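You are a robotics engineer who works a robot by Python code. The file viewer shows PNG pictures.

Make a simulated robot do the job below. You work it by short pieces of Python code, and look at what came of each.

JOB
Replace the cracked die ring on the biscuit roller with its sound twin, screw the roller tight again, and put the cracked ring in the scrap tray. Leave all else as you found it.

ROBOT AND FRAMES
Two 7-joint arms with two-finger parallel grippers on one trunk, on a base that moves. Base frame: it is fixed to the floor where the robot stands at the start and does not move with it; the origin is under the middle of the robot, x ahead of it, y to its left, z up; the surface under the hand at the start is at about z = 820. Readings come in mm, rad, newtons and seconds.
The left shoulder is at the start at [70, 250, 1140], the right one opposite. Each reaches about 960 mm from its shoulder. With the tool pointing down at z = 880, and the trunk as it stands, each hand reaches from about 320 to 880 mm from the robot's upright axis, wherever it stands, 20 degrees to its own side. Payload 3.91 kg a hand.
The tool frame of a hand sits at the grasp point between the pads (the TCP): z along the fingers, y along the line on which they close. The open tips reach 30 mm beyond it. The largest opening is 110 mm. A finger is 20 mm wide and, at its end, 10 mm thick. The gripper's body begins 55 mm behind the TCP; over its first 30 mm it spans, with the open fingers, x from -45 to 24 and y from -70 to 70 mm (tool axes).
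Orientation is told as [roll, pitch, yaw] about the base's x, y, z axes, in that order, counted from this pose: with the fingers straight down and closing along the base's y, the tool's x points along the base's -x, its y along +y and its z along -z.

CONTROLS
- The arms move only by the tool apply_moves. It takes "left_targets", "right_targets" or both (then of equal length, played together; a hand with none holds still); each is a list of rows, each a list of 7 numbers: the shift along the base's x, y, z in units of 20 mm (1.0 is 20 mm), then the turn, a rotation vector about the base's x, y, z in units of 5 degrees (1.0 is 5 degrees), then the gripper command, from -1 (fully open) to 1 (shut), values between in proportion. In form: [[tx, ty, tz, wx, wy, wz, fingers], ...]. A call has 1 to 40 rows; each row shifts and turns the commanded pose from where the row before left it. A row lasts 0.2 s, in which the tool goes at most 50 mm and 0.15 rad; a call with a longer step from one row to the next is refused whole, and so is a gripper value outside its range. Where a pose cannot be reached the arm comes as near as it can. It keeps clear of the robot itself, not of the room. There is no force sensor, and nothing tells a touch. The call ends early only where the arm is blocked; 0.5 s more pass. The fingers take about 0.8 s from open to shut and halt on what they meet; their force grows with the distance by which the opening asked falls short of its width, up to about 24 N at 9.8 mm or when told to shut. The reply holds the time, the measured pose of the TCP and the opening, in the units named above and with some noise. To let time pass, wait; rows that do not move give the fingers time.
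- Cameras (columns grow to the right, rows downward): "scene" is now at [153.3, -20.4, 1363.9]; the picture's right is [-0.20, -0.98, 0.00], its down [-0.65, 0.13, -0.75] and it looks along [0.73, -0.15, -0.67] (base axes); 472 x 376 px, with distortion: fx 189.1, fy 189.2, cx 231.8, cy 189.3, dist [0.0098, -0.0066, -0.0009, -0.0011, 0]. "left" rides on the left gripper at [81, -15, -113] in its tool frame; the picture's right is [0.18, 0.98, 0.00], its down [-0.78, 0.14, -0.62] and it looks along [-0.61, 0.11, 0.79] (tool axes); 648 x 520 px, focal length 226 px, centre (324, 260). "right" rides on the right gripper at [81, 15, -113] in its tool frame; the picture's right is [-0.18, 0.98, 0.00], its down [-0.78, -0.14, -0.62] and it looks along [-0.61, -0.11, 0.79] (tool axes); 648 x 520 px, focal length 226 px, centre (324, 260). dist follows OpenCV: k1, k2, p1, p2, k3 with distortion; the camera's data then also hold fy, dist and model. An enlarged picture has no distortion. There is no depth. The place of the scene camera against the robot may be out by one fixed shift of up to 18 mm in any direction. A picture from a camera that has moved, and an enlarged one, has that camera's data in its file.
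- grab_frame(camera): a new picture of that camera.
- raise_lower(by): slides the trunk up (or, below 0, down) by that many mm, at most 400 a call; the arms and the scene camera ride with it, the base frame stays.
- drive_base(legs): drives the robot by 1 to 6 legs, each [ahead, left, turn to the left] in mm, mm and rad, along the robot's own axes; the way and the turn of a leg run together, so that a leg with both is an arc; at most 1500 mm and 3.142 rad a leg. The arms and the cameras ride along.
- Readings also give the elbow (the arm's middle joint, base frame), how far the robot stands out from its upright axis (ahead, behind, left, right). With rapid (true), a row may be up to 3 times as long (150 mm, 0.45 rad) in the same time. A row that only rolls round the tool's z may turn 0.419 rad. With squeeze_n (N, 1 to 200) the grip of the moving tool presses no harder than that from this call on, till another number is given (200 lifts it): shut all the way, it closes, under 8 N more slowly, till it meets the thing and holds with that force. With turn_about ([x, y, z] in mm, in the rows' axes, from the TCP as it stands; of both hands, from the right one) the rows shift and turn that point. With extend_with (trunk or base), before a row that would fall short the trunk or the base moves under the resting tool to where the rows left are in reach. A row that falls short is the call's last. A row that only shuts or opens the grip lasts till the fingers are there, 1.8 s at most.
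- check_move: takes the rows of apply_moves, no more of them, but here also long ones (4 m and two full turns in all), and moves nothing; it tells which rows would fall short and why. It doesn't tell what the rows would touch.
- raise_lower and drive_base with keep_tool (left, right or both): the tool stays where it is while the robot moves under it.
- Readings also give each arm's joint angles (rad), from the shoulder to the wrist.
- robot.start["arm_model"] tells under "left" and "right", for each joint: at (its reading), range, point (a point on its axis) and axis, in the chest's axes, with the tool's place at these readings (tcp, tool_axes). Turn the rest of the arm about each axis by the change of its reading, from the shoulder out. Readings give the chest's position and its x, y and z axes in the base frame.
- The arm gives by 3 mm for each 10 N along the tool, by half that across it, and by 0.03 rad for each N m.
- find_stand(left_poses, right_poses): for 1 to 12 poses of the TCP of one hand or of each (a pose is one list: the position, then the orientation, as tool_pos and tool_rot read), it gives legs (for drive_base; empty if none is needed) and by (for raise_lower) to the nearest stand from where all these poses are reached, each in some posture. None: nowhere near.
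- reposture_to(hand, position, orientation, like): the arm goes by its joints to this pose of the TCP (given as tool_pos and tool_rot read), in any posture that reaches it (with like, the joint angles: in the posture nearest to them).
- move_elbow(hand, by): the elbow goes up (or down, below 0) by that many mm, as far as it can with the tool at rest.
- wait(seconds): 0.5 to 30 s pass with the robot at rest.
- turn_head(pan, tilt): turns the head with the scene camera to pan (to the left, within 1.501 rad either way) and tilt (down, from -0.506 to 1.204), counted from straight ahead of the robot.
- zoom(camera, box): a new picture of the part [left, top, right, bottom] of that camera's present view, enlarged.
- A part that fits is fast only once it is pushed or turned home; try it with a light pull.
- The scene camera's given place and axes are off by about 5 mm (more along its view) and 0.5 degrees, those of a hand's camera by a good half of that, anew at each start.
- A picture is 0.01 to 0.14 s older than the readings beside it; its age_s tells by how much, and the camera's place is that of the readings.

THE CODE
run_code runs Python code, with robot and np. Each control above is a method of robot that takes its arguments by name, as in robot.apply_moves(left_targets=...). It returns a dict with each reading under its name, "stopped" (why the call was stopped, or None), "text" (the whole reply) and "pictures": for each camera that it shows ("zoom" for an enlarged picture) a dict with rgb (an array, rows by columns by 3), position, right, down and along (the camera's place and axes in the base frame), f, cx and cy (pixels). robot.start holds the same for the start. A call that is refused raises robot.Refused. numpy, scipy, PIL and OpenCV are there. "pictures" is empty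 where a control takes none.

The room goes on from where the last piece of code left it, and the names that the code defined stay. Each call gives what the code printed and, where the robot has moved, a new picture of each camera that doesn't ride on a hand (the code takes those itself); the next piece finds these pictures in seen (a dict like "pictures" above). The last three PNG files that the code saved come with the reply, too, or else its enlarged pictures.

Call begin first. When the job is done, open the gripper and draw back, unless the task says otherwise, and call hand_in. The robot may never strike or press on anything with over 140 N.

Request:
begin()

```text
The code runs in /workdir/runs/start0.
time_s: 0.0
left_tool_pos: [519.3, 161.4, 1074.7]
left_tool_rot: [-0.001, 0.002, 0.0]
left_width: 110.1
left_joint angles: [1.445, 0.644, -1.061, 1.934, -1.513, 2.011, -1.864]
left_elbow: [397.0, 479.1, 1109.1]
right_tool_pos: [516.0, -329.8, 1181.8]
right_tool_rot: [0.001, 0.0, 0.002]
right_width: 110.0
right_joint angles: [1.864, 1.005, -1.314, 1.813, -1.274, 2.011, -2.244]
right_elbow: [288.7, -577.3, 1211.8]
trunk travel left (down, up): [-575.0, 365.0]
robot x, y, heading: [0.7, -0.2, 0.0]
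stands out: [574.0, 290.0, 557.0, 657.0]
chest position: [3.6, -0.3, 1140.1]
chest axes: [[1.0, 0.0, -0.0038], [0.0, 1.0, 0.0006], [0.0038, -0.0006, 1.0]]
head pan, tilt: [-0.197, 0.724]
at 0 s; pictures: scene
```

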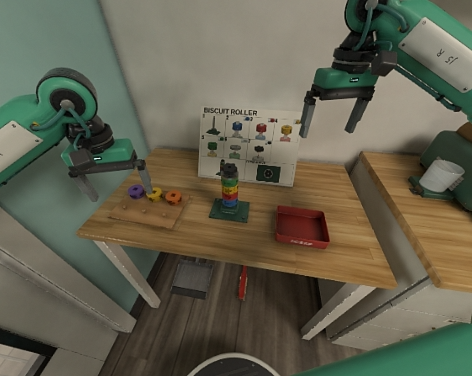

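```python
from PIL import Image
import cv2
print(robot.start.keys())
print(robot.start['arm_model'])
def save(p,name,scale=1):
    im=Image.fromarray(np.asarray(p['rgb']).astype(np.uint8))
    if scale!=1: im=im.resize((int(im.width*scale),int(im.height*scale)),Image.LANCZOS)
    im.save(name)
z=robot.zoom(camera='scene',box=[190,100,305,192]); save(z['pictures']['zoom'],'a.png'); print(z['text'])
z=robot.zoom(camera='scene',box=[190,155,270,230]); save(z['pictures']['zoom'],'b.png')
z=robot.zoom(camera='scene',box=[100,165,200,240]); save(z['pictures']['zoom'],'c.png')
```

```text
dict_keys(['stopped', 'text', 'time_s', 'left_tool_pos', 'left_tool_rot', 'left_width', 'left_joint angles', 'left_elbow', 'right_tool_pos', 'right_tool_rot', 'right_width', 'right_joint angles', 'right_elbow', 'trunk travel left (down, up)', 'robot x, y, heading', 'stands out', 'chest position', 'chest axes', 'head pan, tilt', 'pictures', 'arm_model'])
{'left': {'at': [1.44566, 0.6435, -1.06099, 1.934, -1.51233, 2.01114, -1.86454], 'range': [[-1.15192, 2.96706], [-0.40143, 2.56563], [-2.56563, 2.56563], [0.03491, 2.51327], [-2.86234, 2.86234], [-2.00713, 2.00713], [-3.00197, 3.00197]], 'point': [[65.7, 175.1, 0.5], [65.7, 250.7, 0.4], [161.0, 322.7, -11.2], [394.9, 476.7, -30.0], [444.5, 380.4, 21.9], [509.7, 162.6, 129.7], [510.0, 162.6, 74.7]], 'axis': [[0.0, -1.0, 0.0006], [0.121, 0.0006, 0.9927], [-0.7941, -0.5999, 0.0972], [0.185, -0.391, -0.9016], [-0.259, 0.8656, -0.4285], [0.9572, 0.2894, 0.0062], [-0.0066, 0.0005, 1.0]], 'slides': [False, False, False, False, False, False, False], 'tcp': [510.9, 162.5, -60.3], 'tool_axes': [[-1.0, 0.0, -0.0066], [0.0, 1.0, -0.0005], [0.0066, -0.0005, -1.0]]}, 'right': {'at': [1.86436, 1.00461, -1.31388, 1.81392, -1.27461, 2.01132, -2.24502], 'range':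 [[-1.15192, 2.96706], [-0.40143, 2.56563], [-2.56563, 2.56563], [0.03491, 2.51327], [-2.86234, 2.86234], [-2.00713, 2.00713], [-3.00197, 3.00197]], 'point': [[65.7, -173.7, 0.7], [65.7, -249.3, 0.7], [127.2, -350.6, 19.6], [285.0, -576.5, 73.4], [364.8, -506.6, 129.7], [506.1, -328.8, 237.7], [506.5, -328.8, 182.7]], 'axis': [[0.0, -1.0, 0.0006], [0.293, -0.0006, -0.9561], [0.5129, -0.8438, 0.1576], [-0.4883, -0.1358, 0.862], [0.5617, 0.7071, 0.4296], [-0.7813, 0.6241, -0.0056], [0.0066, -0.0007, -1.0]], 'slides': [False, False, False, False, False, False, False], 'tcp': [507.4, -328.9, 47.7], 'tool_axes': [[-1.0, -0.0002, -0.0066], [-0.0002, 1.0, -0.0007], [0.0066, -0.0007, -1.0]]}}
4.10 times; it has an f, cx and cy of its own
at 0 s; pictures: a.png, b.png, c.png
```

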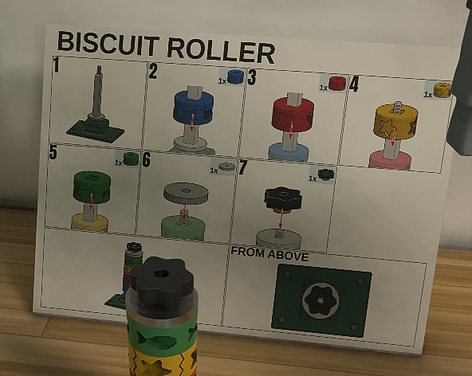

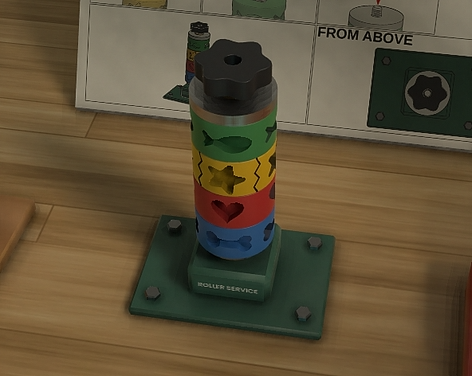

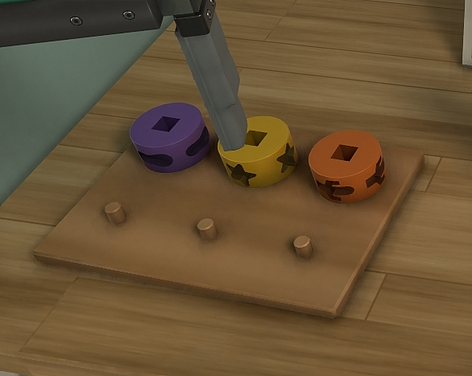

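```python
z=robot.zoom(camera='scene',box=[205,158,257,215]); save(z['pictures']['zoom'],'a.png',2); print(z['text'])
L=robot.grab_frame(camera='left'); save(L['pictures']['left'],'b.png'); print(L['text'])
R=robot.grab_frame(camera='right'); save(R['pictures']['right'],'c.png'); print(R['text'])
for k,v in L['pictures']['left'].items():
    if k!='rgb': print(k,v)
for k,v in robot.start['pictures']['scene'].items():
    if k!='rgb': print(k,v)
```

```text
6.61 times; it has an f, cx and cy of its own
taken
taken
position [ 438.4  146.9 1187.8]
right [-0.178   0.984   0.0018]
down [0.7761 0.1393 0.615 ]
along [ 0.605   0.1108 -0.7886]
f 225.6
cx 324.0
cy 260.0
age_s 0.108
position [ 153.3  -20.4 1363.9]
right [-1.965e-01 -9.805e-01  2.000e-04]
down [-0.6525  0.1306 -0.7465]
along [ 0.7319 -0.1468 -0.6654]
f 189.1
cx 231.8
cy 189.3
fy 189.2
dist [ 0.0098 -0.0066 -0.0009 -0.0011  0.    ]
model radial
age_s 0.139
at 0 s; pictures: a.png, b.png, c.png
```

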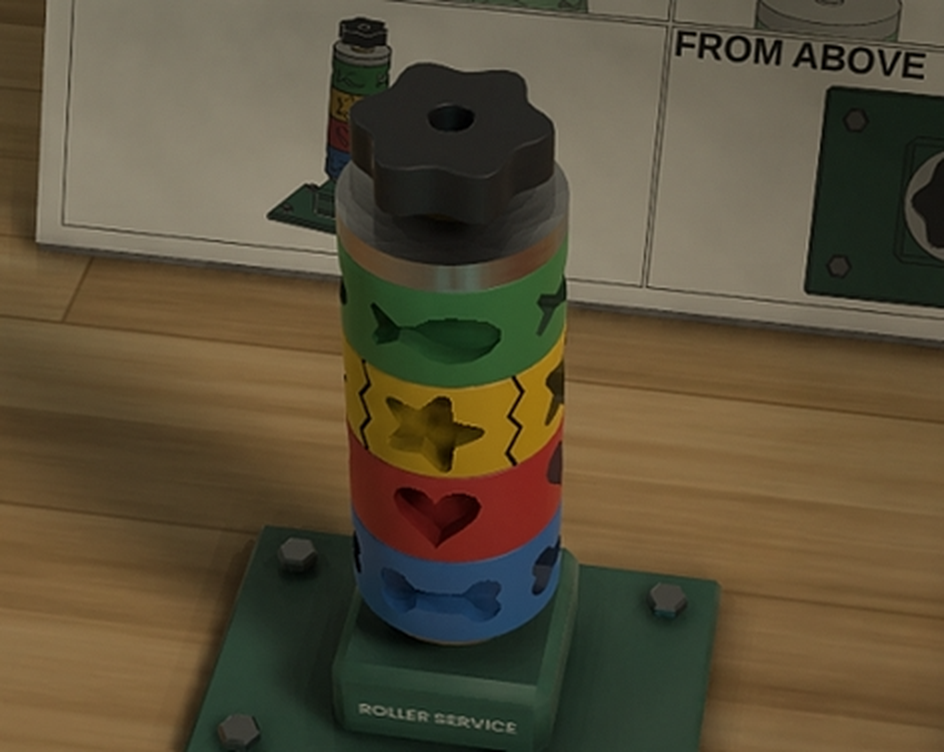

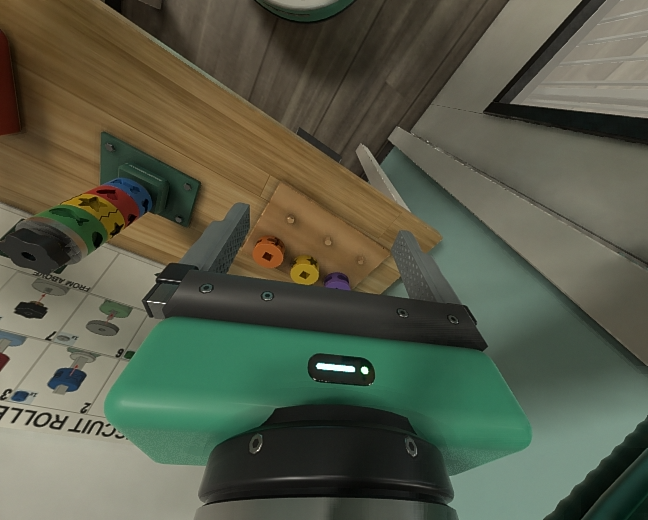

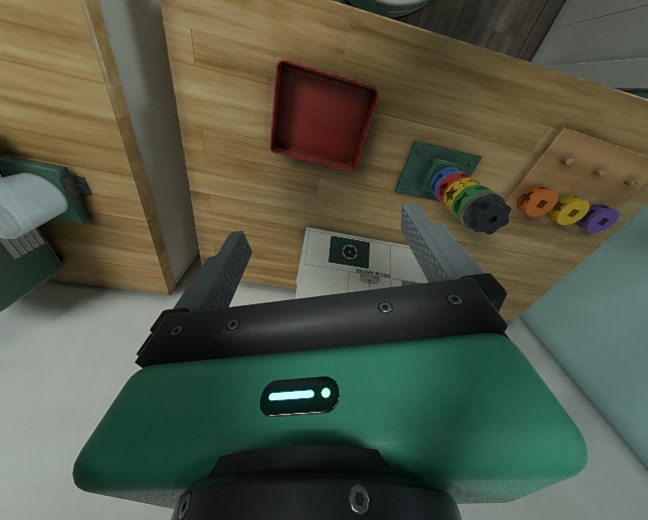

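```python
from scipy.spatial.transform import Rotation as Rot
def cam(p):
    return np.array(p['position'],float),np.array([p['right'],p['down'],p['along']],float)
def ray(p,u,v):
    o,M=cam(p)
    x=(u-p['cx'])/p['f']; y=(v-p['cy'])/p.get('fy',p['f'])
    if 'dist' in p and p['dist'] is not None and np.any(np.array(p['dist'])!=0):
        K=np.array([[p['f'],0,p['cx']],[0,p.get('fy',p['f']),p['cy']],[0,0,1]])
        x,y=cv2.undistortPoints(np.array([[[u,v]]],float),K,np.array(p['dist'],float))[0,0]
    d=x*M[0]+y*M[1]+M[2]
    return o,d/np.linalg.norm(d)
def proj(p,X):
    o,M=cam(p); X=np.atleast_2d(X)
    c=(X-o)@np.linalg.inv(M)
    if 'dist' in p and p['dist'] is not None and np.any(np.array(p['dist'])!=0):
        K=np.array([[p['f'],0,p['cx']],[0,p.get('fy',p['f']),p['cy']],[0,0,1]])
        return cv2.projectPoints(c,np.zeros(3),np.zeros(3),K,np.array(p['dist'],float))[0][:,0]
    return np.stack([p['cx']+p['f']*c[:,0]/c[:,2],p['cy']+p.get('fy',p['f'])*c[:,1]/c[:,2]],1)
def onz(p,u,v,z):
    o,d=ray(p,u,v); return o+d*(z-o[2])/d[2]
def tri(*obs):
    A=np.zeros((3,3));b=np.zeros(3);rs=[]
    for p,u,v in obs:
        o,d=ray(p,u,v); P=np.eye(3)-np.outer(d,d); A+=P;b+=P@o; rs.append((o,P))
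    X=np.linalg.solve(A,b)
    return X.round(1),[round(float(np.linalg.norm(P@(X-o))),1) for o,P in rs]
def zm(camera,box,name=None,scale=1):
    z=robot.zoom(camera=camera,box=list(box))['pictures']['zoom']
    if name: save(z,name,scale)
    return z
S0=robot.start['pictures']['scene']; L0=L['pictures']['left']; R0=R['pictures']['right']
zs=z['pictures']['zoom']
print({k:v for k,v in zs.items() if k!='rgb'})
zl=zm('left',[0,110,220,290],'a.png')
zr=zm('right',[385,125,525,245],'b.png')
zl2=zm('left',[235,165,405,300],'c.png')
print({k:v for k,v in zl.items() if k!='rgb'},zl['rgb'].shape)
```

```text
{'position': array([ 153.3,  -20.4, 1363.9]), 'right': array([-1.965e-01, -9.805e-01,  2.000e-04]), 'down': array([-0.6525,  0.1306, -0.7465]), 'along': array([ 0.7319, -0.1468, -0.6654]), 'f': 1250.2, 'cx': 241.2, 'cy': 206.4, 'age_s': 0.139}
{'position': array([ 438.4,  146.9, 1187.8]), 'right': array([-0.178 ,  0.984 ,  0.0018]), 'down': array([0.7761, 0.1393, 0.615 ]), 'along': array([ 0.605 ,  0.1108, -0.7886]), 'f': 651.7, 'cx': 936.0, 'cy': 433.3, 'age_s': 0.108} (520, 648, 3)
at 0 s; pictures: a.png, b.png, c.png
```

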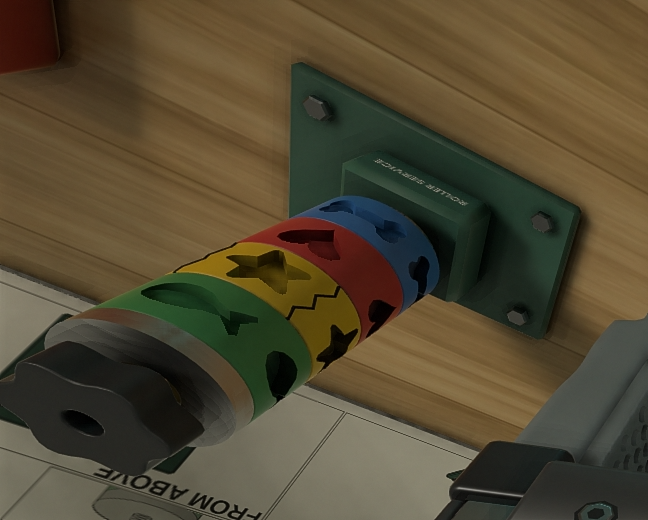

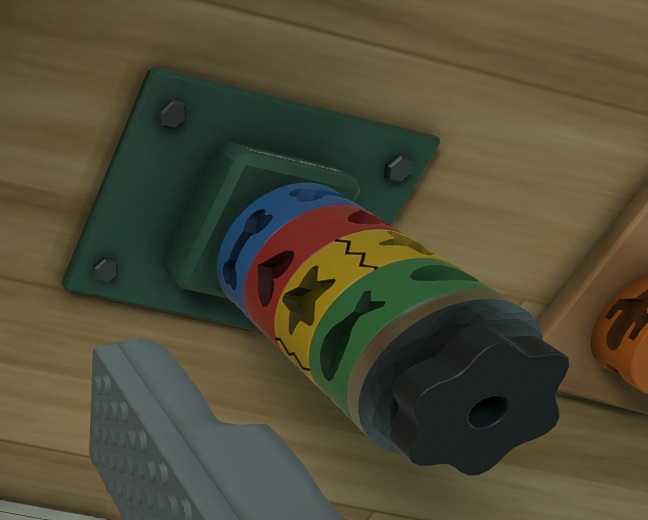

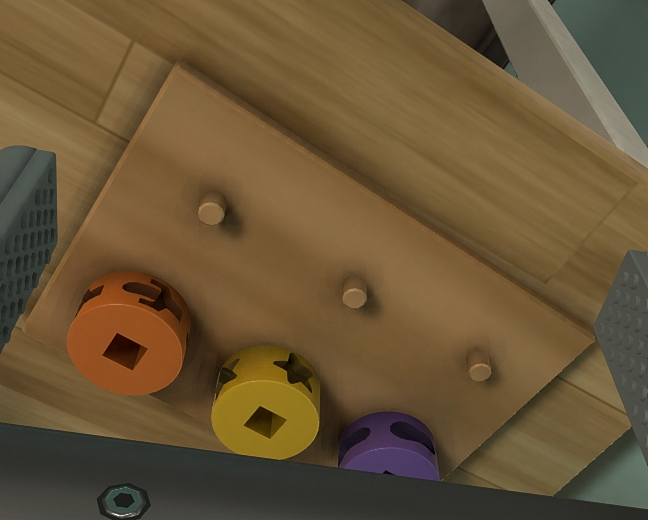

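```python
print('knob',tri((zl,83,423),(zr,488,411)),tri((zl,83,423),(zr,488,411),(zs,225.5,58.5)))
print('FR bolt',tri((zl,317,108),(zr,173,114)))
print('FL bolt',tri((zl,542,222),(zr,398,168)),tri((zl,542,222),(zr,398,168),(zs,119,364.5)))
print('BL',tri((zl,517,316),(zs,148.5,276.5)))
print('BR',tri((zr,105,269),(zs,333.5,299)))
print('FR corner',tri((zl,292,63),(zr,150,68)),'FL corner',tri((zl,581,208),(zr,439,138)))
zr2=zm('right',[500,115,648,245],'a.png')
zr3=zm('right',[255,50,395,180],'b.png')
zs2=zm('scene',[265,190,345,260],'c.png')
```

```text
knob (array([ 621. , -111.6, 1013.4]), [1.9, 1.9]) (array([ 622.7, -110.2, 1018.5]), [6.8, 3.5, 9.6])
FR bolt (array([ 567.9, -150.4,  822.9]), [0.9, 0.9])
FL bolt (array([609.1, -47.8, 824.2]), [1.2, 1.2]) (array([610.4, -46.6, 831.5]), [5.6, 4.8, 8.8])
BL (array([665.3, -66.2, 845.7]), [6.4, 6.4])
BR (array([ 634.7, -176.6,  837.2]), [6.9, 6.9])
FR corner (array([ 549.4, -159.5,  816.6]), [0.3, 0.3]) FL corner (array([600.7, -28.4, 817.1]), [1.8, 1.8])
at 0 s; pictures: a.png, b.png, c.png
```

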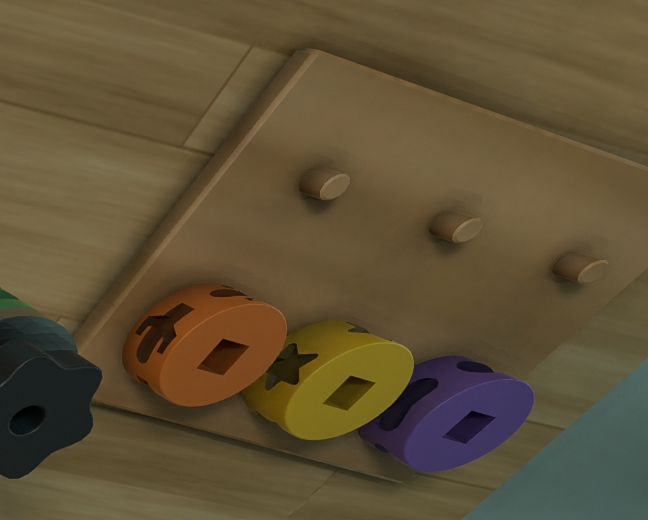

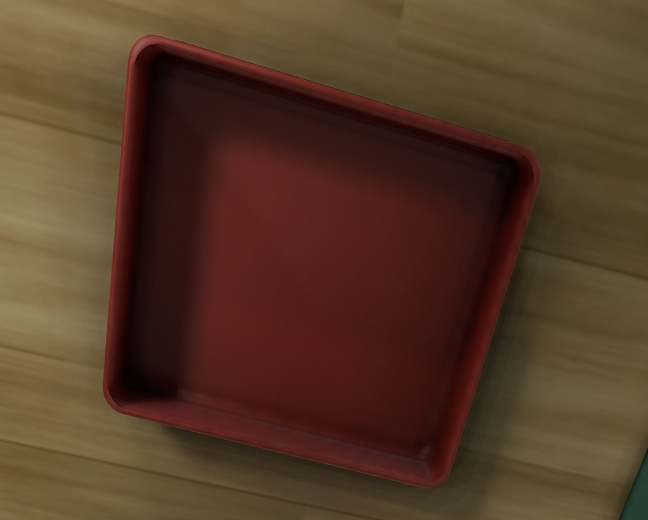

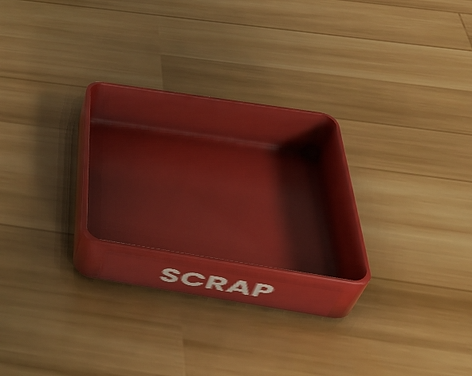

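```python
print('peg1',tri((zl2,211,213),(zr2,335,187)))
print('peg2',tri((zl2,354,297),(zr2,467,230)))
print('peg3',tri((zl2,480,371),(zr2,594,271)))
print('orange',tri((zl2,125,351),(zr2,223,356)))
print('yellow',tri((zl2,265,422),(zr2,350,393)))
for a,b in [((265,406),(351,377)),((286,420),(375,381)),((269,438),(347,410)),((244,425),(325,404))]:
    print('  y corner',tri((zl2,*a),(zr2,*b)))
print('board corner',tri((zl2,177,63),(zr2,311,49)))
for u,v in [(145,37),(537,155),(442,485),(107,405)]: print('tray',onz(zr3,u,v,850).round())
zm('scene',[195,104,250,150],'a.png',2);zm('scene',[245,108,302,152],'b.png',2);zm('scene',[195,135,275,185],'c.png',2)
```

```text
peg1 (array([631.3, 123.7, 841.4]), [1.8, 1.8])
peg2 (array([664.2, 195.5, 842.1]), [2.1, 2.1])
peg3 (array([697. , 267.7, 843.1]), [2.4, 2.4])
orange (array([704.4,  90.5, 857.5]), [2.1, 2.1])
yellow (array([737.5, 162.8, 858.7]), [2.6, 2.6])
  y corner (array([729.1, 161.6, 856.2]), [2.7, 2.7])
  y corner (array([733.3, 173.1, 858.6]), [1.8, 1.8])
  y corner (array([748.3, 166.3, 858.6]), [2.5, 2.5])
  y corner (array([741.7, 152.4, 858.9]), [2.9, 2.9])
board corner (array([572.4, 102.1, 823.8]), [1.2, 1.2])
tray [ 395. -373.  850.]
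tray [ 456. -232.  850.]
tray [ 575. -280.  850.]
tray [ 513. -427.  850.]
at 0 s; pictures: a.png, b.png, c.png
```

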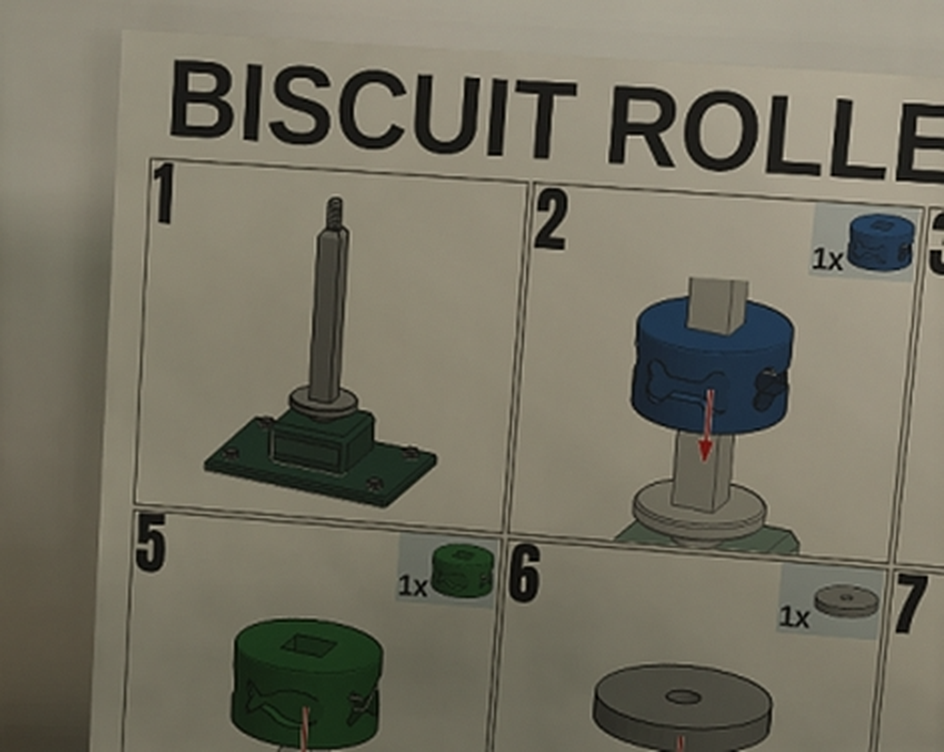

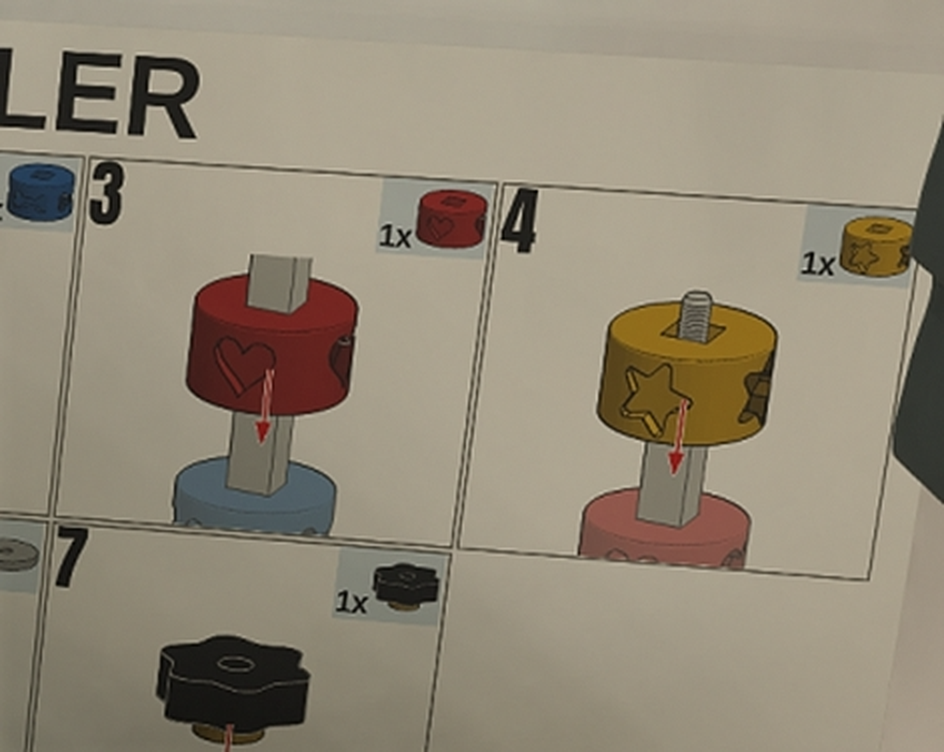

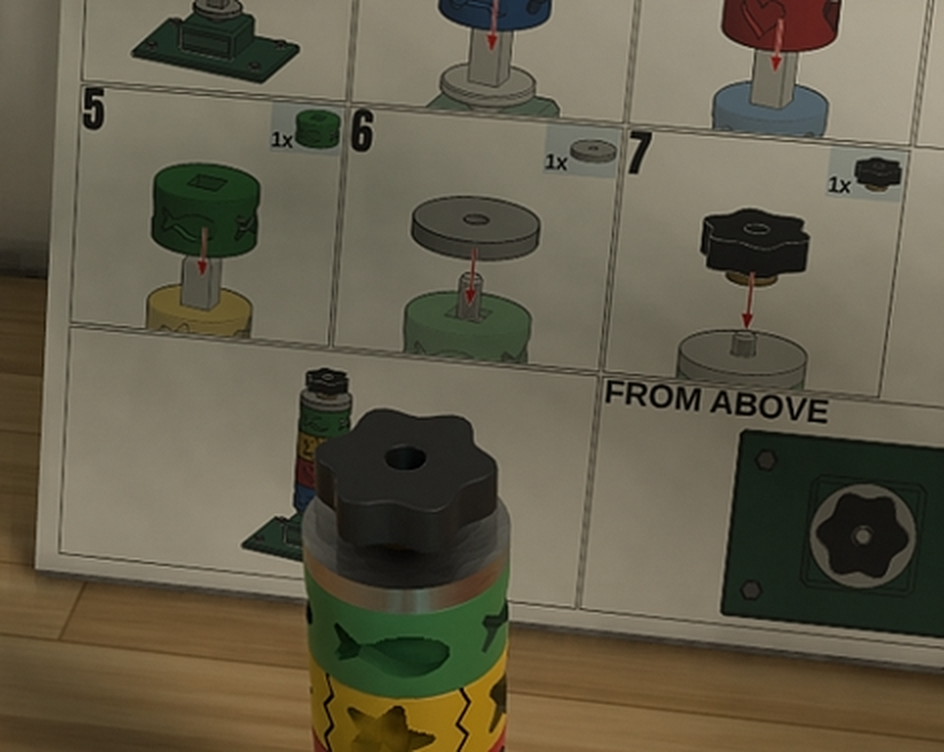

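```python
print(onz(S0,198,177,812).round(),onz(S0,293,187,812).round(),onz(R0,305,227,812).round())
for zz in (950,1000,1030,1060): print(zz,onz(S0,200,106,zz).round(),onz(S0,297,112,zz).round())
print('table back',onz(S0,152,148,812).round(),onz(S0,343,166,812).round(),'front',onz(S0,78,232,812).round(),onz(S0,397,286,812).round())
RZ=np.diag([-1.,1,-1])
def Rm(rpy): return Rot.from_euler('xyz',rpy).as_matrix()@RZ
state={}
def upd(r):
    for k,v in r.items():
        if k not in('pictures','text'): state[k]=v
    if r.get('stopped'): print('STOPPED:',r['stopped'])
    return r
upd(robot.start)
def show(h=None):
    for hh in ([h] if h else ['left','right']):
        print(hh,state[hh+'_tool_pos'],state[hh+'_tool_rot'],'w',state[hh+'_width'],'q',state[hh+'_joint angles'],'elb',state[hh+'_elbow'])
r=upd(robot.raise_lower(by=100)); print(r['text'])
```

```text
[877.  -3. 812.] [ 722. -412.  812.] [ 697. -409.  812.]
950 [1441.  -69.  950.] [1219. -636.  950.]
1000 [1285.  -63. 1000.] [1090. -562. 1000.]
1030 [1192.  -60. 1030.] [1013. -517. 1030.]
1060 [1099.  -56. 1060.] [ 936. -473. 1060.]
table back [1202.  240.  812.] [ 823. -731.  812.] front [646. 427. 812.] [ 272. -514.  812.]
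time_s: 1.8
left_tool_pos: [519.6, 161.7, 1175.4]
left_tool_rot: [0.0, 0.002, 0.0]
left_width: 110.1
left_joint angles: [1.449, 0.641, -1.058, 1.932, -1.508, 2.016, -1.862]
left_elbow: [398.9, 475.3, 1207.4]
right_tool_pos: [517.2, -330.2, 1281.3]
right_tool_rot: [0.003, 0.0, 0.002]
right_width: 110.0
right_joint angles: [1.862, 1.002, -1.307, 1.81, -1.272, 2.018, -2.244]
right_elbow: [290.8, -577.0, 1310.2]
trunk travel left (down, up): [-675.0, 265.0]
robot x, y, heading: [0.7, -0.2, 0.0]
stands out: [575.0, 290.0, 556.0, 657.0]
chest position: [4.4, -0.4, 1236.3]
chest axes: [[1.0, 0.0, -0.0041], [0.0, 1.0, 0.0006], [0.0041, -0.0006, 1.0]]
head pan, tilt: [-0.197, 0.724]
at 2 s; pictures: scene
```

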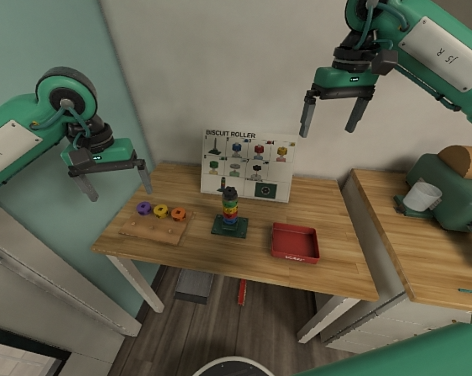

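```python
S1=seen['scene']
print('wall floor',onz(S0,160,253,0).round(),onz(S0,131,312,0).round())
print(tri((S0,152,148),(S1,155,162)),tri((S0,78,232),(S1,92,249)))
cmd={h:[np.array(state[h+'_tool_pos'],float),Rm(state[h+'_tool_rot']),-1.0] for h in('left','right')}
def G(w): return float(np.clip(1-w/55.,-1,1))
def Ry(deg,roll=0,pitch=0): return Rm(np.radians([roll,pitch,deg]))
def mkrows(p0,R0,p1,R1,g,step=35,rstep=0.13,n=None):
    dp=np.array(p1,float)-p0; w=Rot.from_matrix(R1@R0.T).as_rotvec()
    if n is None: n=max(1,int(np.ceil(max(np.linalg.norm(dp)/step,np.linalg.norm(w)/rstep)-1e-9)))
    return [list(dp/n/20)+list(np.degrees(w)/n/5)+[g] for _ in range(n)]
def meas(h): return np.array(state[h+'_tool_pos'],float),Rm(state[h+'_tool_rot'])
def err(h):
    p,Rr=meas(h); return (p-cmd[h][0]).round(1),np.degrees(Rot.from_matrix(Rr@cmd[h][1].T).as_rotvec()).round(2)
def run(h,rows,**kw):
    r=None
    for i in range(0,len(rows),40):
        r=upd(robot.apply_moves(**{h+'_targets':[[float(x) for x in row] for row in rows[i:i+40]]},**kw))
        if r.get('stopped'): print(r['text']); break
    return r
def mv(h,p=None,R=None,g=None,step=35,rstep=0.13,n=None,quiet=False,**kw):
    p0,R0_,g0=cmd[h]
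    p=p0 if p is None else np.array(p,float); R=R0_ if R is None else (Ry(R) if np.isscalar(R) else R); g=g0 if g is None else g
    r=run(h,mkrows(p0,R0_,p,R,g,step,rstep,n),**kw)
    cmd[h]=[p.copy(),R.copy(),g]
    if r.get('stopped'):
        cmd[h]=[*meas(h),g]
    if not quiet: print(h,'t',state['time_s'],state[h+'_tool_pos'],np.degrees(state[h+'_tool_rot']).round(1),'w',state[h+'_width'],'err',*err(h))
    return r
def chk(h,p,R):
    p0,R0_,g0=cmd[h]; R=Ry(R) if np.isscalar(R) else R
    r=robot.check_move(**{h+'_targets':[[float(x) for x in row] for row in mkrows(p0,R0_,p,R,g0)]}); print(r['text'])
chk('left',[621,-111,1085],-21)
r=mv('left',[621,-111,1085],-21); show('left'); print(r['pictures'].keys())
L=robot.grab_frame(camera='left')['pictures']['left']; save(L,'a.png')
```

```text
wall floor [1027.  379.    0.] [645. 523.   0.]
(array([1232.5,  251.1,  796. ]), [3.9, 3.9]) (array([605.3, 391.6, 856.5]), [1.2, 1.2])
every row is in reach
left t 4.6 [621.7, -111.0, 1084.7] [ -0.1  -0.1 -20.9] w 110.1 err [ 0.7  0.  -0.3] [-0.13 -0.01  0.09]
left [621.7, -111.0, 1084.7] [-0.002, -0.001, -0.365] w 110.1 q [1.573, -0.002, -1.466, 1.218, -1.607, 1.665, -2.29] elb [471.7, 228.9, 1241.9]
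dict_keys([])
at 5 s; pictures: scene, a.png
```

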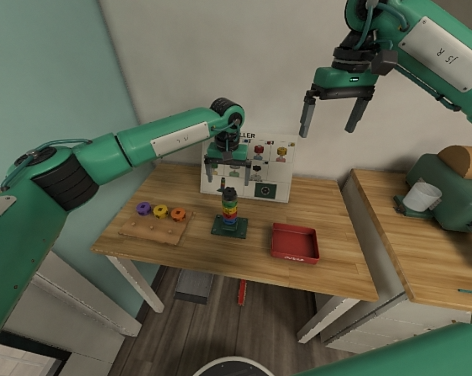

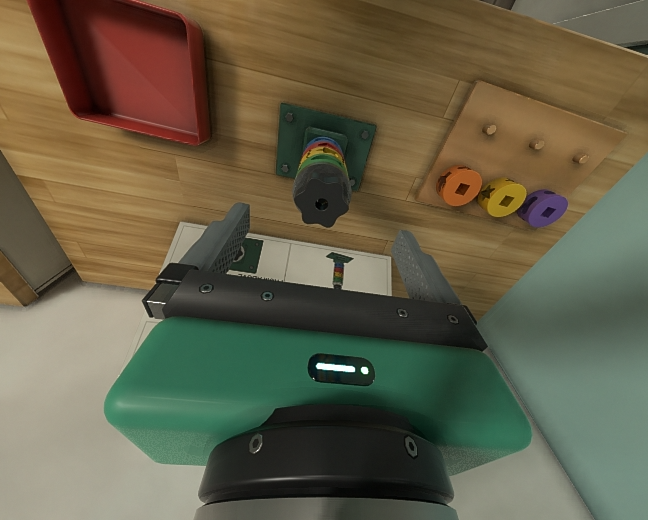

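```python
def zat(camera,X,half=54,name=None,scale=1,ref=None):
    p=ref if ref is not None else robot.grab_frame(camera=camera)['pictures'][camera]
    u,v=proj(p,X)[0]; H,W=p['rgb'].shape[:2]; hh=half*H/W
    u=min(max(u,half),W-half); v=min(max(v,hh),H-hh)
    return zm(camera,[int(round(u-half)),int(round(v-hh)),int(round(u+half)),int(round(v+hh))],name,scale)
def montage(ims,name,cols=3,scale=1):
    ims=[np.asarray(i['rgb'] if isinstance(i,dict) else i).astype(np.uint8) for i in ims]
    h=max(i.shape[0] for i in ims); w=max(i.shape[1] for i in ims); rows=-(-len(ims)//cols)
    M=np.zeros((rows*h,cols*w,3),np.uint8)
    for k,i in enumerate(ims): M[(k//cols)*h:(k//cols)*h+i.shape[0],(k%cols)*w:(k%cols)*w+i.shape[1]]=i
    im=Image.fromarray(M)
    if scale!=1: im=im.resize((int(im.width*scale),int(im.height*scale)),Image.LANCZOS)
    im.save(name)
cal=[]
for yaw in (-55,0,55,110,165,220):
    mv('left',[621,-111,1065],yaw); upd(robot.wait(seconds=0.5))
    f=robot.grab_frame(camera='left')['pictures']['left']
    z1=zat('left',[621,-111,975],54,ref=f); z2=zat('left',[621,-111,880],90,ref=f)
    cal.append(dict(f=f,z1=z1,z2=z2,pose=meas('left'),cmd=(cmd['left'][0].copy(),cmd['left'][1].copy())))
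show('left')
montage([c['z1'] for c in cal],'a.png'); montage([c['z2'] for c in cal],'b.png')
```

```text
left t 6.0 [619.8, -111.7, 1065.1] [  0.   0. -55.] w 110.1 err [-1.2 -0.7  0.1] [ 0.  0. -0.]
left t 8.9 [619.9, -111.9, 1065.8] [ 0.2  0.1 -0.3] w 110.1 err [-1.1 -0.9  0.8] [ 0.17  0.11 -0.34]
left t 11.5 [620.7, -109.5, 1066.2] [-0.1 -0.2 54.9] w 110.1 err [-0.3  1.5  1.2] [ 0.15 -0.18 -0.11]
left t 13.9 [620.3, -110.4, 1067.1] [ 1.000e-01 -3.000e-01  1.098e+02] w 110.1 err [-0.7  0.6  2.1] [ 0.3   0.17 -0.16]
left t 16.4 [618.7, -110.5, 1065.6] [ 1.000e-01 -4.000e-01  1.649e+02] w 110.1 err [-2.3  0.5  0.6] [ 0.05  0.4  -0.1 ]
left t 19.0 [620.2, -111.3, 1065.7] [-1.000e-01  0.000e+00 -1.403e+02] w 110.1 err [-0.8 -0.3  0.7] [ 0.04  0.04 -0.26]
left [620.2, -111.0, 1065.7] [-0.001, 0.0, -2.45] w 110.1 q [1.497, -0.005, -1.398, 1.225, -1.702, 1.707, 1.908] elb [468.6, 228.1, 1209.7]
at 19 s; pictures: scene, a.png, b.png
```

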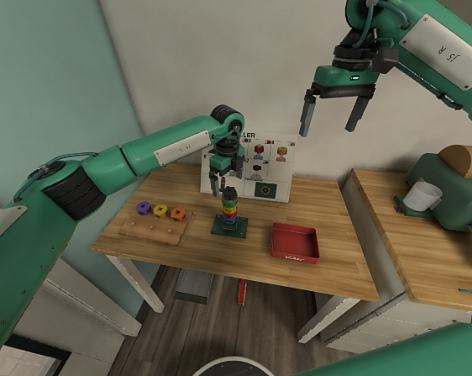

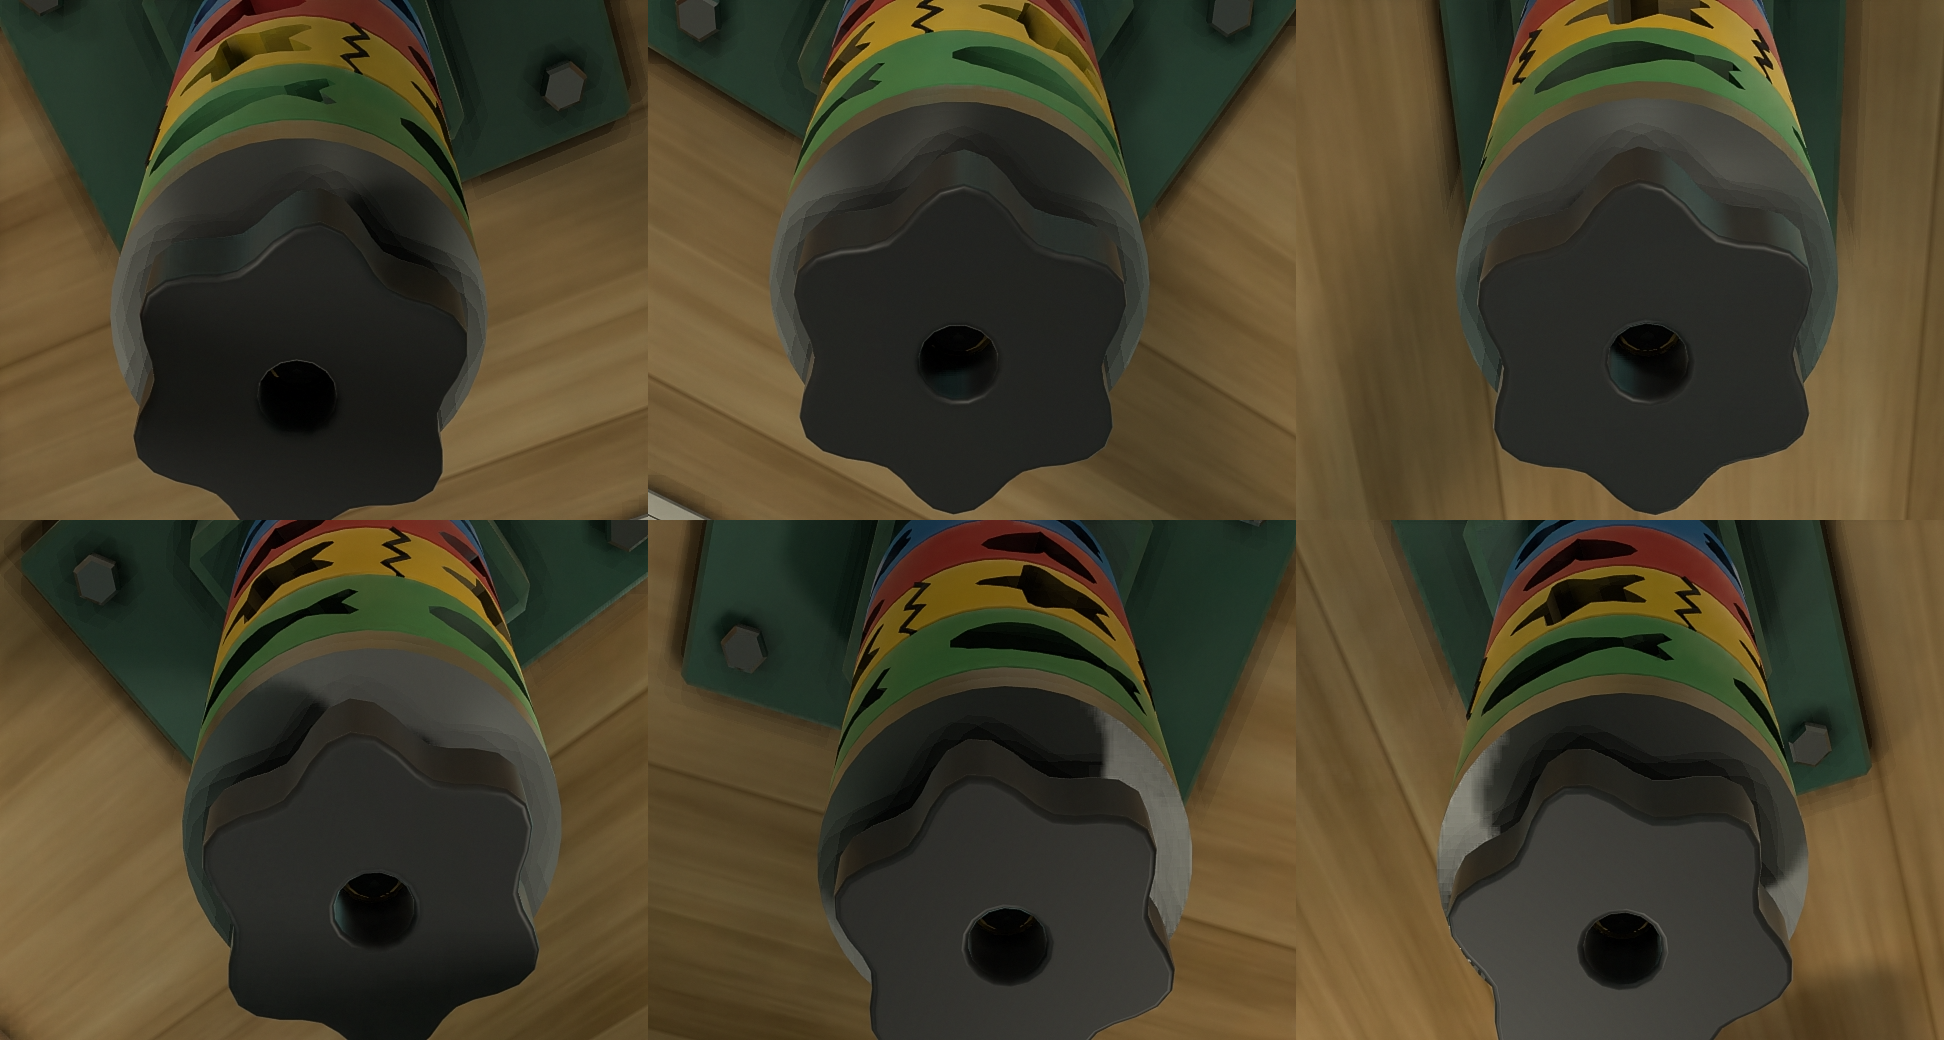

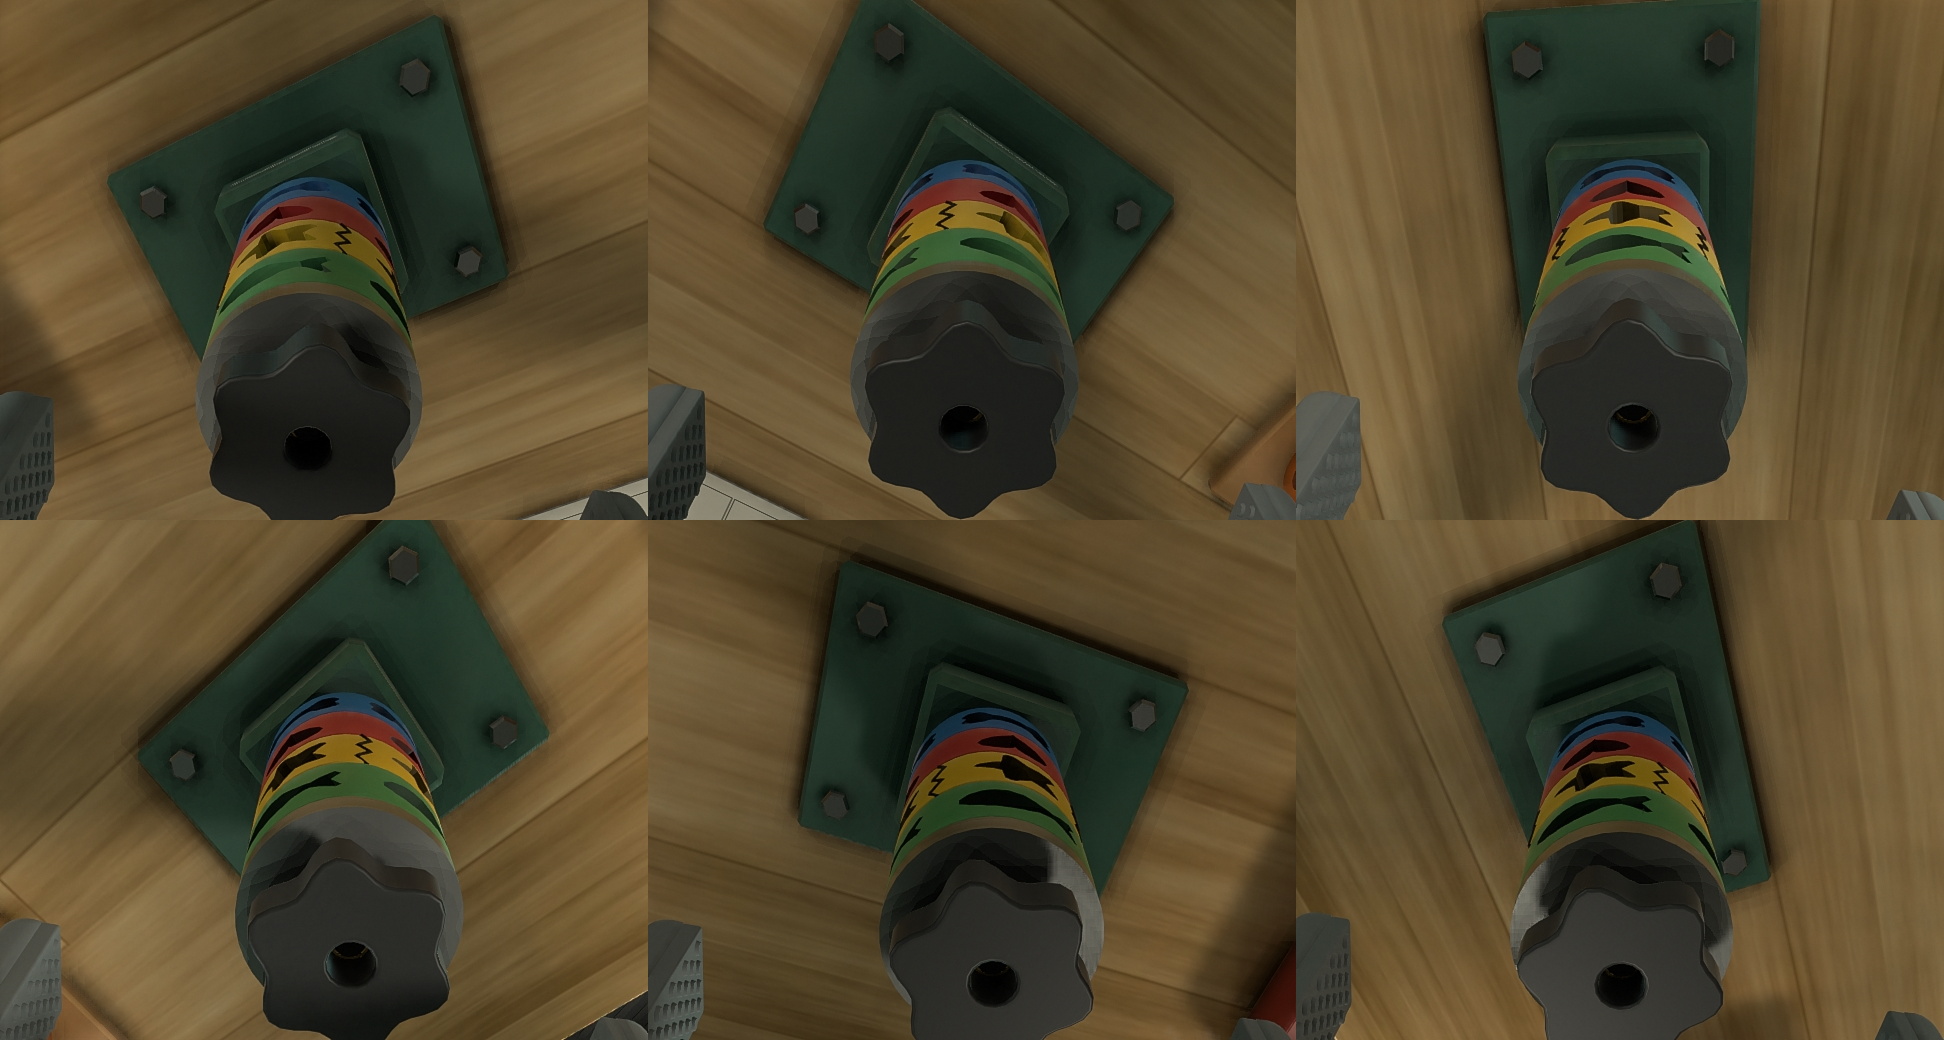

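```python
for c in cal:
    o,M=cam(c['f']); p,Rr=c['pose']; print((Rr.T@(o-p)).round(1),(Rr.T@M[2]).round(4), o, c['z1']['position'],c['z2']['position'])
mv('left',[621,-111,1085],-21)
for p,Rr in [([621,-111,1085],Ry(-21,roll=-25)),([621,-111,1085],Ry(-21,roll=22)),([590,-100,1085],Ry(-21,pitch=-25)),([621,-111,1085],Ry(-21,pitch=20)),([600,-20,1065],Ry(-21)),([570,-170,1085],Ry(-21))]:
    mv('left',p,Rr); upd(robot.wait(seconds=0.5))
    f=robot.grab_frame(camera='left')['pictures']['left']
    z2=zat('left',[621,-111,930],100,ref=f)
    cal.append(dict(f=f,z2=z2,pose=meas('left'),cmd=(cmd['left'][0].copy(),cmd['left'][1].copy())))
mv('left',[621,-111,1085],-21)
montage([c['z2'] for c in cal[6:]],'b.png')
```

```text
[  80.5  -14.5 -113.2] [-0.6057  0.1109  0.788 ] [ 561.8  -54.5 1178.7] [ 561.8  -54.5 1178.7] [ 561.8  -54.5 1178.7]
[  81.5  -14.9 -112.5] [-0.6053  0.1108  0.7882] [ 538.5 -126.6 1178.4] [ 538.5 -126.6 1178.4] [ 538.5 -126.6 1178.4]
[  83.   -13.9 -113.8] [-0.6055  0.1082  0.7884] [ 584.1 -185.7 1179.7] [ 584.1 -185.7 1179.7] [ 584.1 -185.7 1179.7]
[  80.   -14.3 -111.5] [-0.6047  0.1097  0.789 ] [ 659.9 -182.2 1176.7] [ 659.9 -182.2 1176.7] [ 659.9 -182.2 1176.7]
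[  80.9  -15.6 -113.6] [-0.6042  0.1099  0.7893] [ 701.7 -117.1 1178.5] [ 701.7 -117.1 1178.5] [ 701.7 -117.1 1178.5]
[  80.2  -14.7 -112.4] [-0.6051  0.11    0.7886] [ 672.7  -48.6 1178.1] [ 672.7  -48.6 1178.1] [ 672.7  -48.6 1178.1]
left t 23.1 [622.0, -110.4, 1082.4] [ -0.3  -0.1 -51.7] w 110.1 err [ 1.   0.6 -2.6] [ -0.35   0.11 -30.68]
left t 24.5 [620.5, -111.4, 1082.7] [-22.6 -12.4 -49.2] w 110.1 err [-0.5 -0.4 -2.3] [ -5.19 -11.63 -27.78]
left t 26.6 [621.0, -108.9, 1083.3] [  0.5   0.7 -52.5] w 110.1 err [ 0.   2.1 -1.7] [-17.02  13.56 -30.98]
left t 28.6 [589.9, -99.4, 1083.3] [ -3.8 -31.7 -56.3] w 110.1 err [-0.1  0.6 -1.7] [ -6.93  -3.16 -37.09]
left t 30.9 [622.5, -109.9, 1085.0] [-28.5   7.1 -50.5] w 110.1 err [1.5 1.1 0. ] [-30.07   5.99 -22.09]
left t 32.5 [600.6, -18.5, 1062.5] [-18.3 -10.6 -50.8] w 110.1 err [ 0.6  1.5 -2.5] [-21.19   2.2  -31.17]
left t 34.4 [569.8, -168.4, 1083.2] [-18.5 -10.3 -50.7] w 110.1 err [-0.2  1.6 -1.8] [-21.21   2.56 -31.03]
left t 36.0 [621.8, -108.7, 1085.3] [-18.7 -10.4 -50.7] w 110.1 err [0.8 2.3 0.3] [-21.41   2.56 -31.06]
at 36 s; pictures: scene, b.png
```

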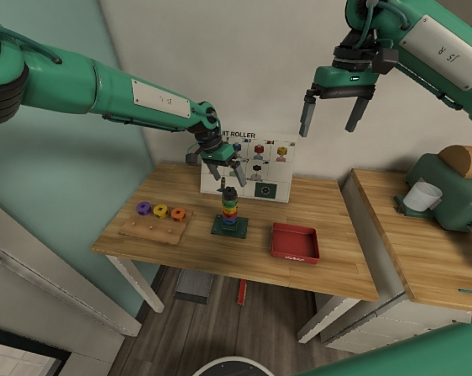

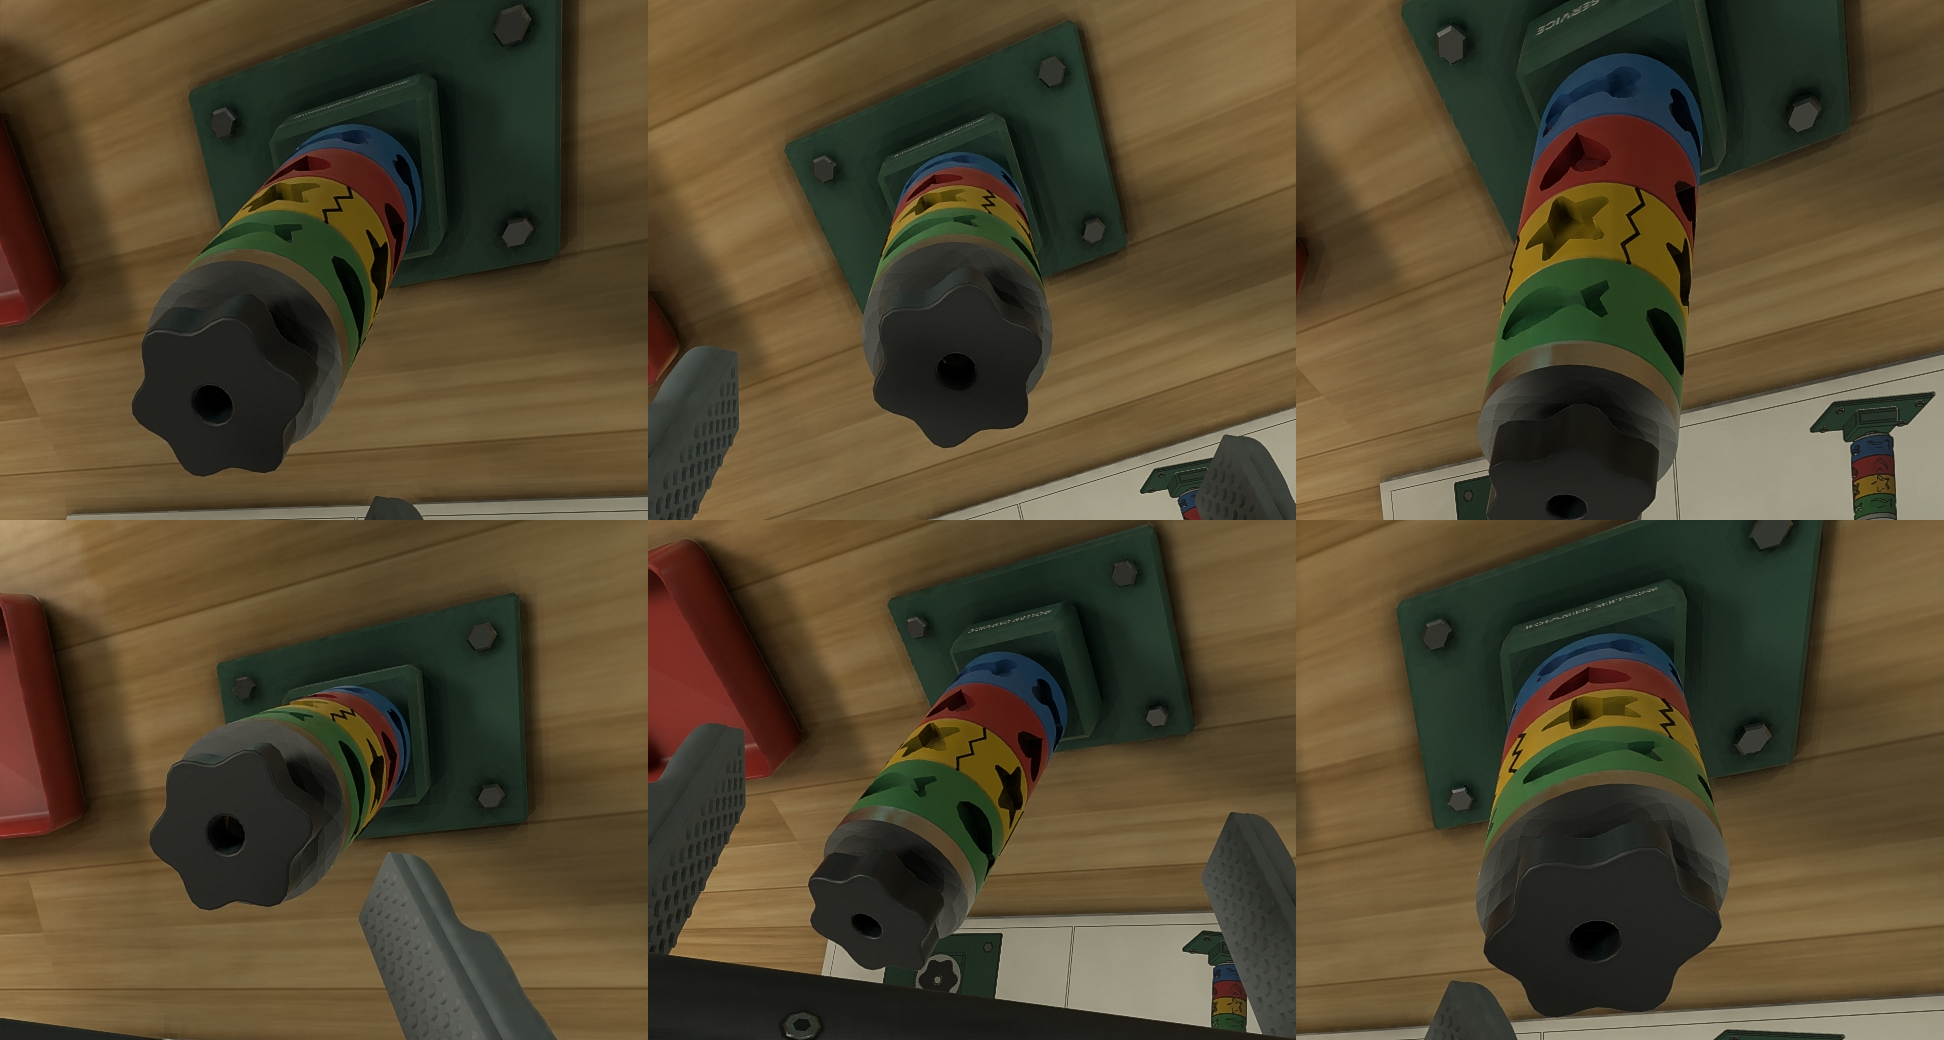

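```python
r=upd(robot.wait(seconds=0.5)); print(r['text'])
```

```text
time_s: 36.5
left_tool_pos: [621.8, -108.4, 1085.3]
left_tool_rot: [-0.324, -0.182, -0.885]
left_width: 110.1
left_joint angles: [2.096, -0.075, -2.377, 1.265, -0.298, 0.937, 2.889]
left_elbow: [419.0, 205.9, 1424.2]
right_tool_pos: [516.7, -331.1, 1282.7]
right_tool_rot: [0.003, 0.0, 0.002]
right_width: 110.0
right_joint angles: [1.878, 1.002, -1.326, 1.812, -1.267, 2.011, -2.243]
right_elbow: [288.4, -580.2, 1312.7]
trunk travel left (down, up): [-675.0, 265.0]
robot x, y, heading: [0.7, -0.2, 0.0]
stands out: [711.0, 290.0, 313.0, 658.0]
chest position: [5.9, -2.0, 1237.1]
chest axes: [[1.0, 0.0001, -0.0041], [-0.0001, 1.0, 0.0016], [0.0041, -0.0016, 1.0]]
head pan, tilt: [-0.197, 0.724]
at 36 s; pictures: scene
```

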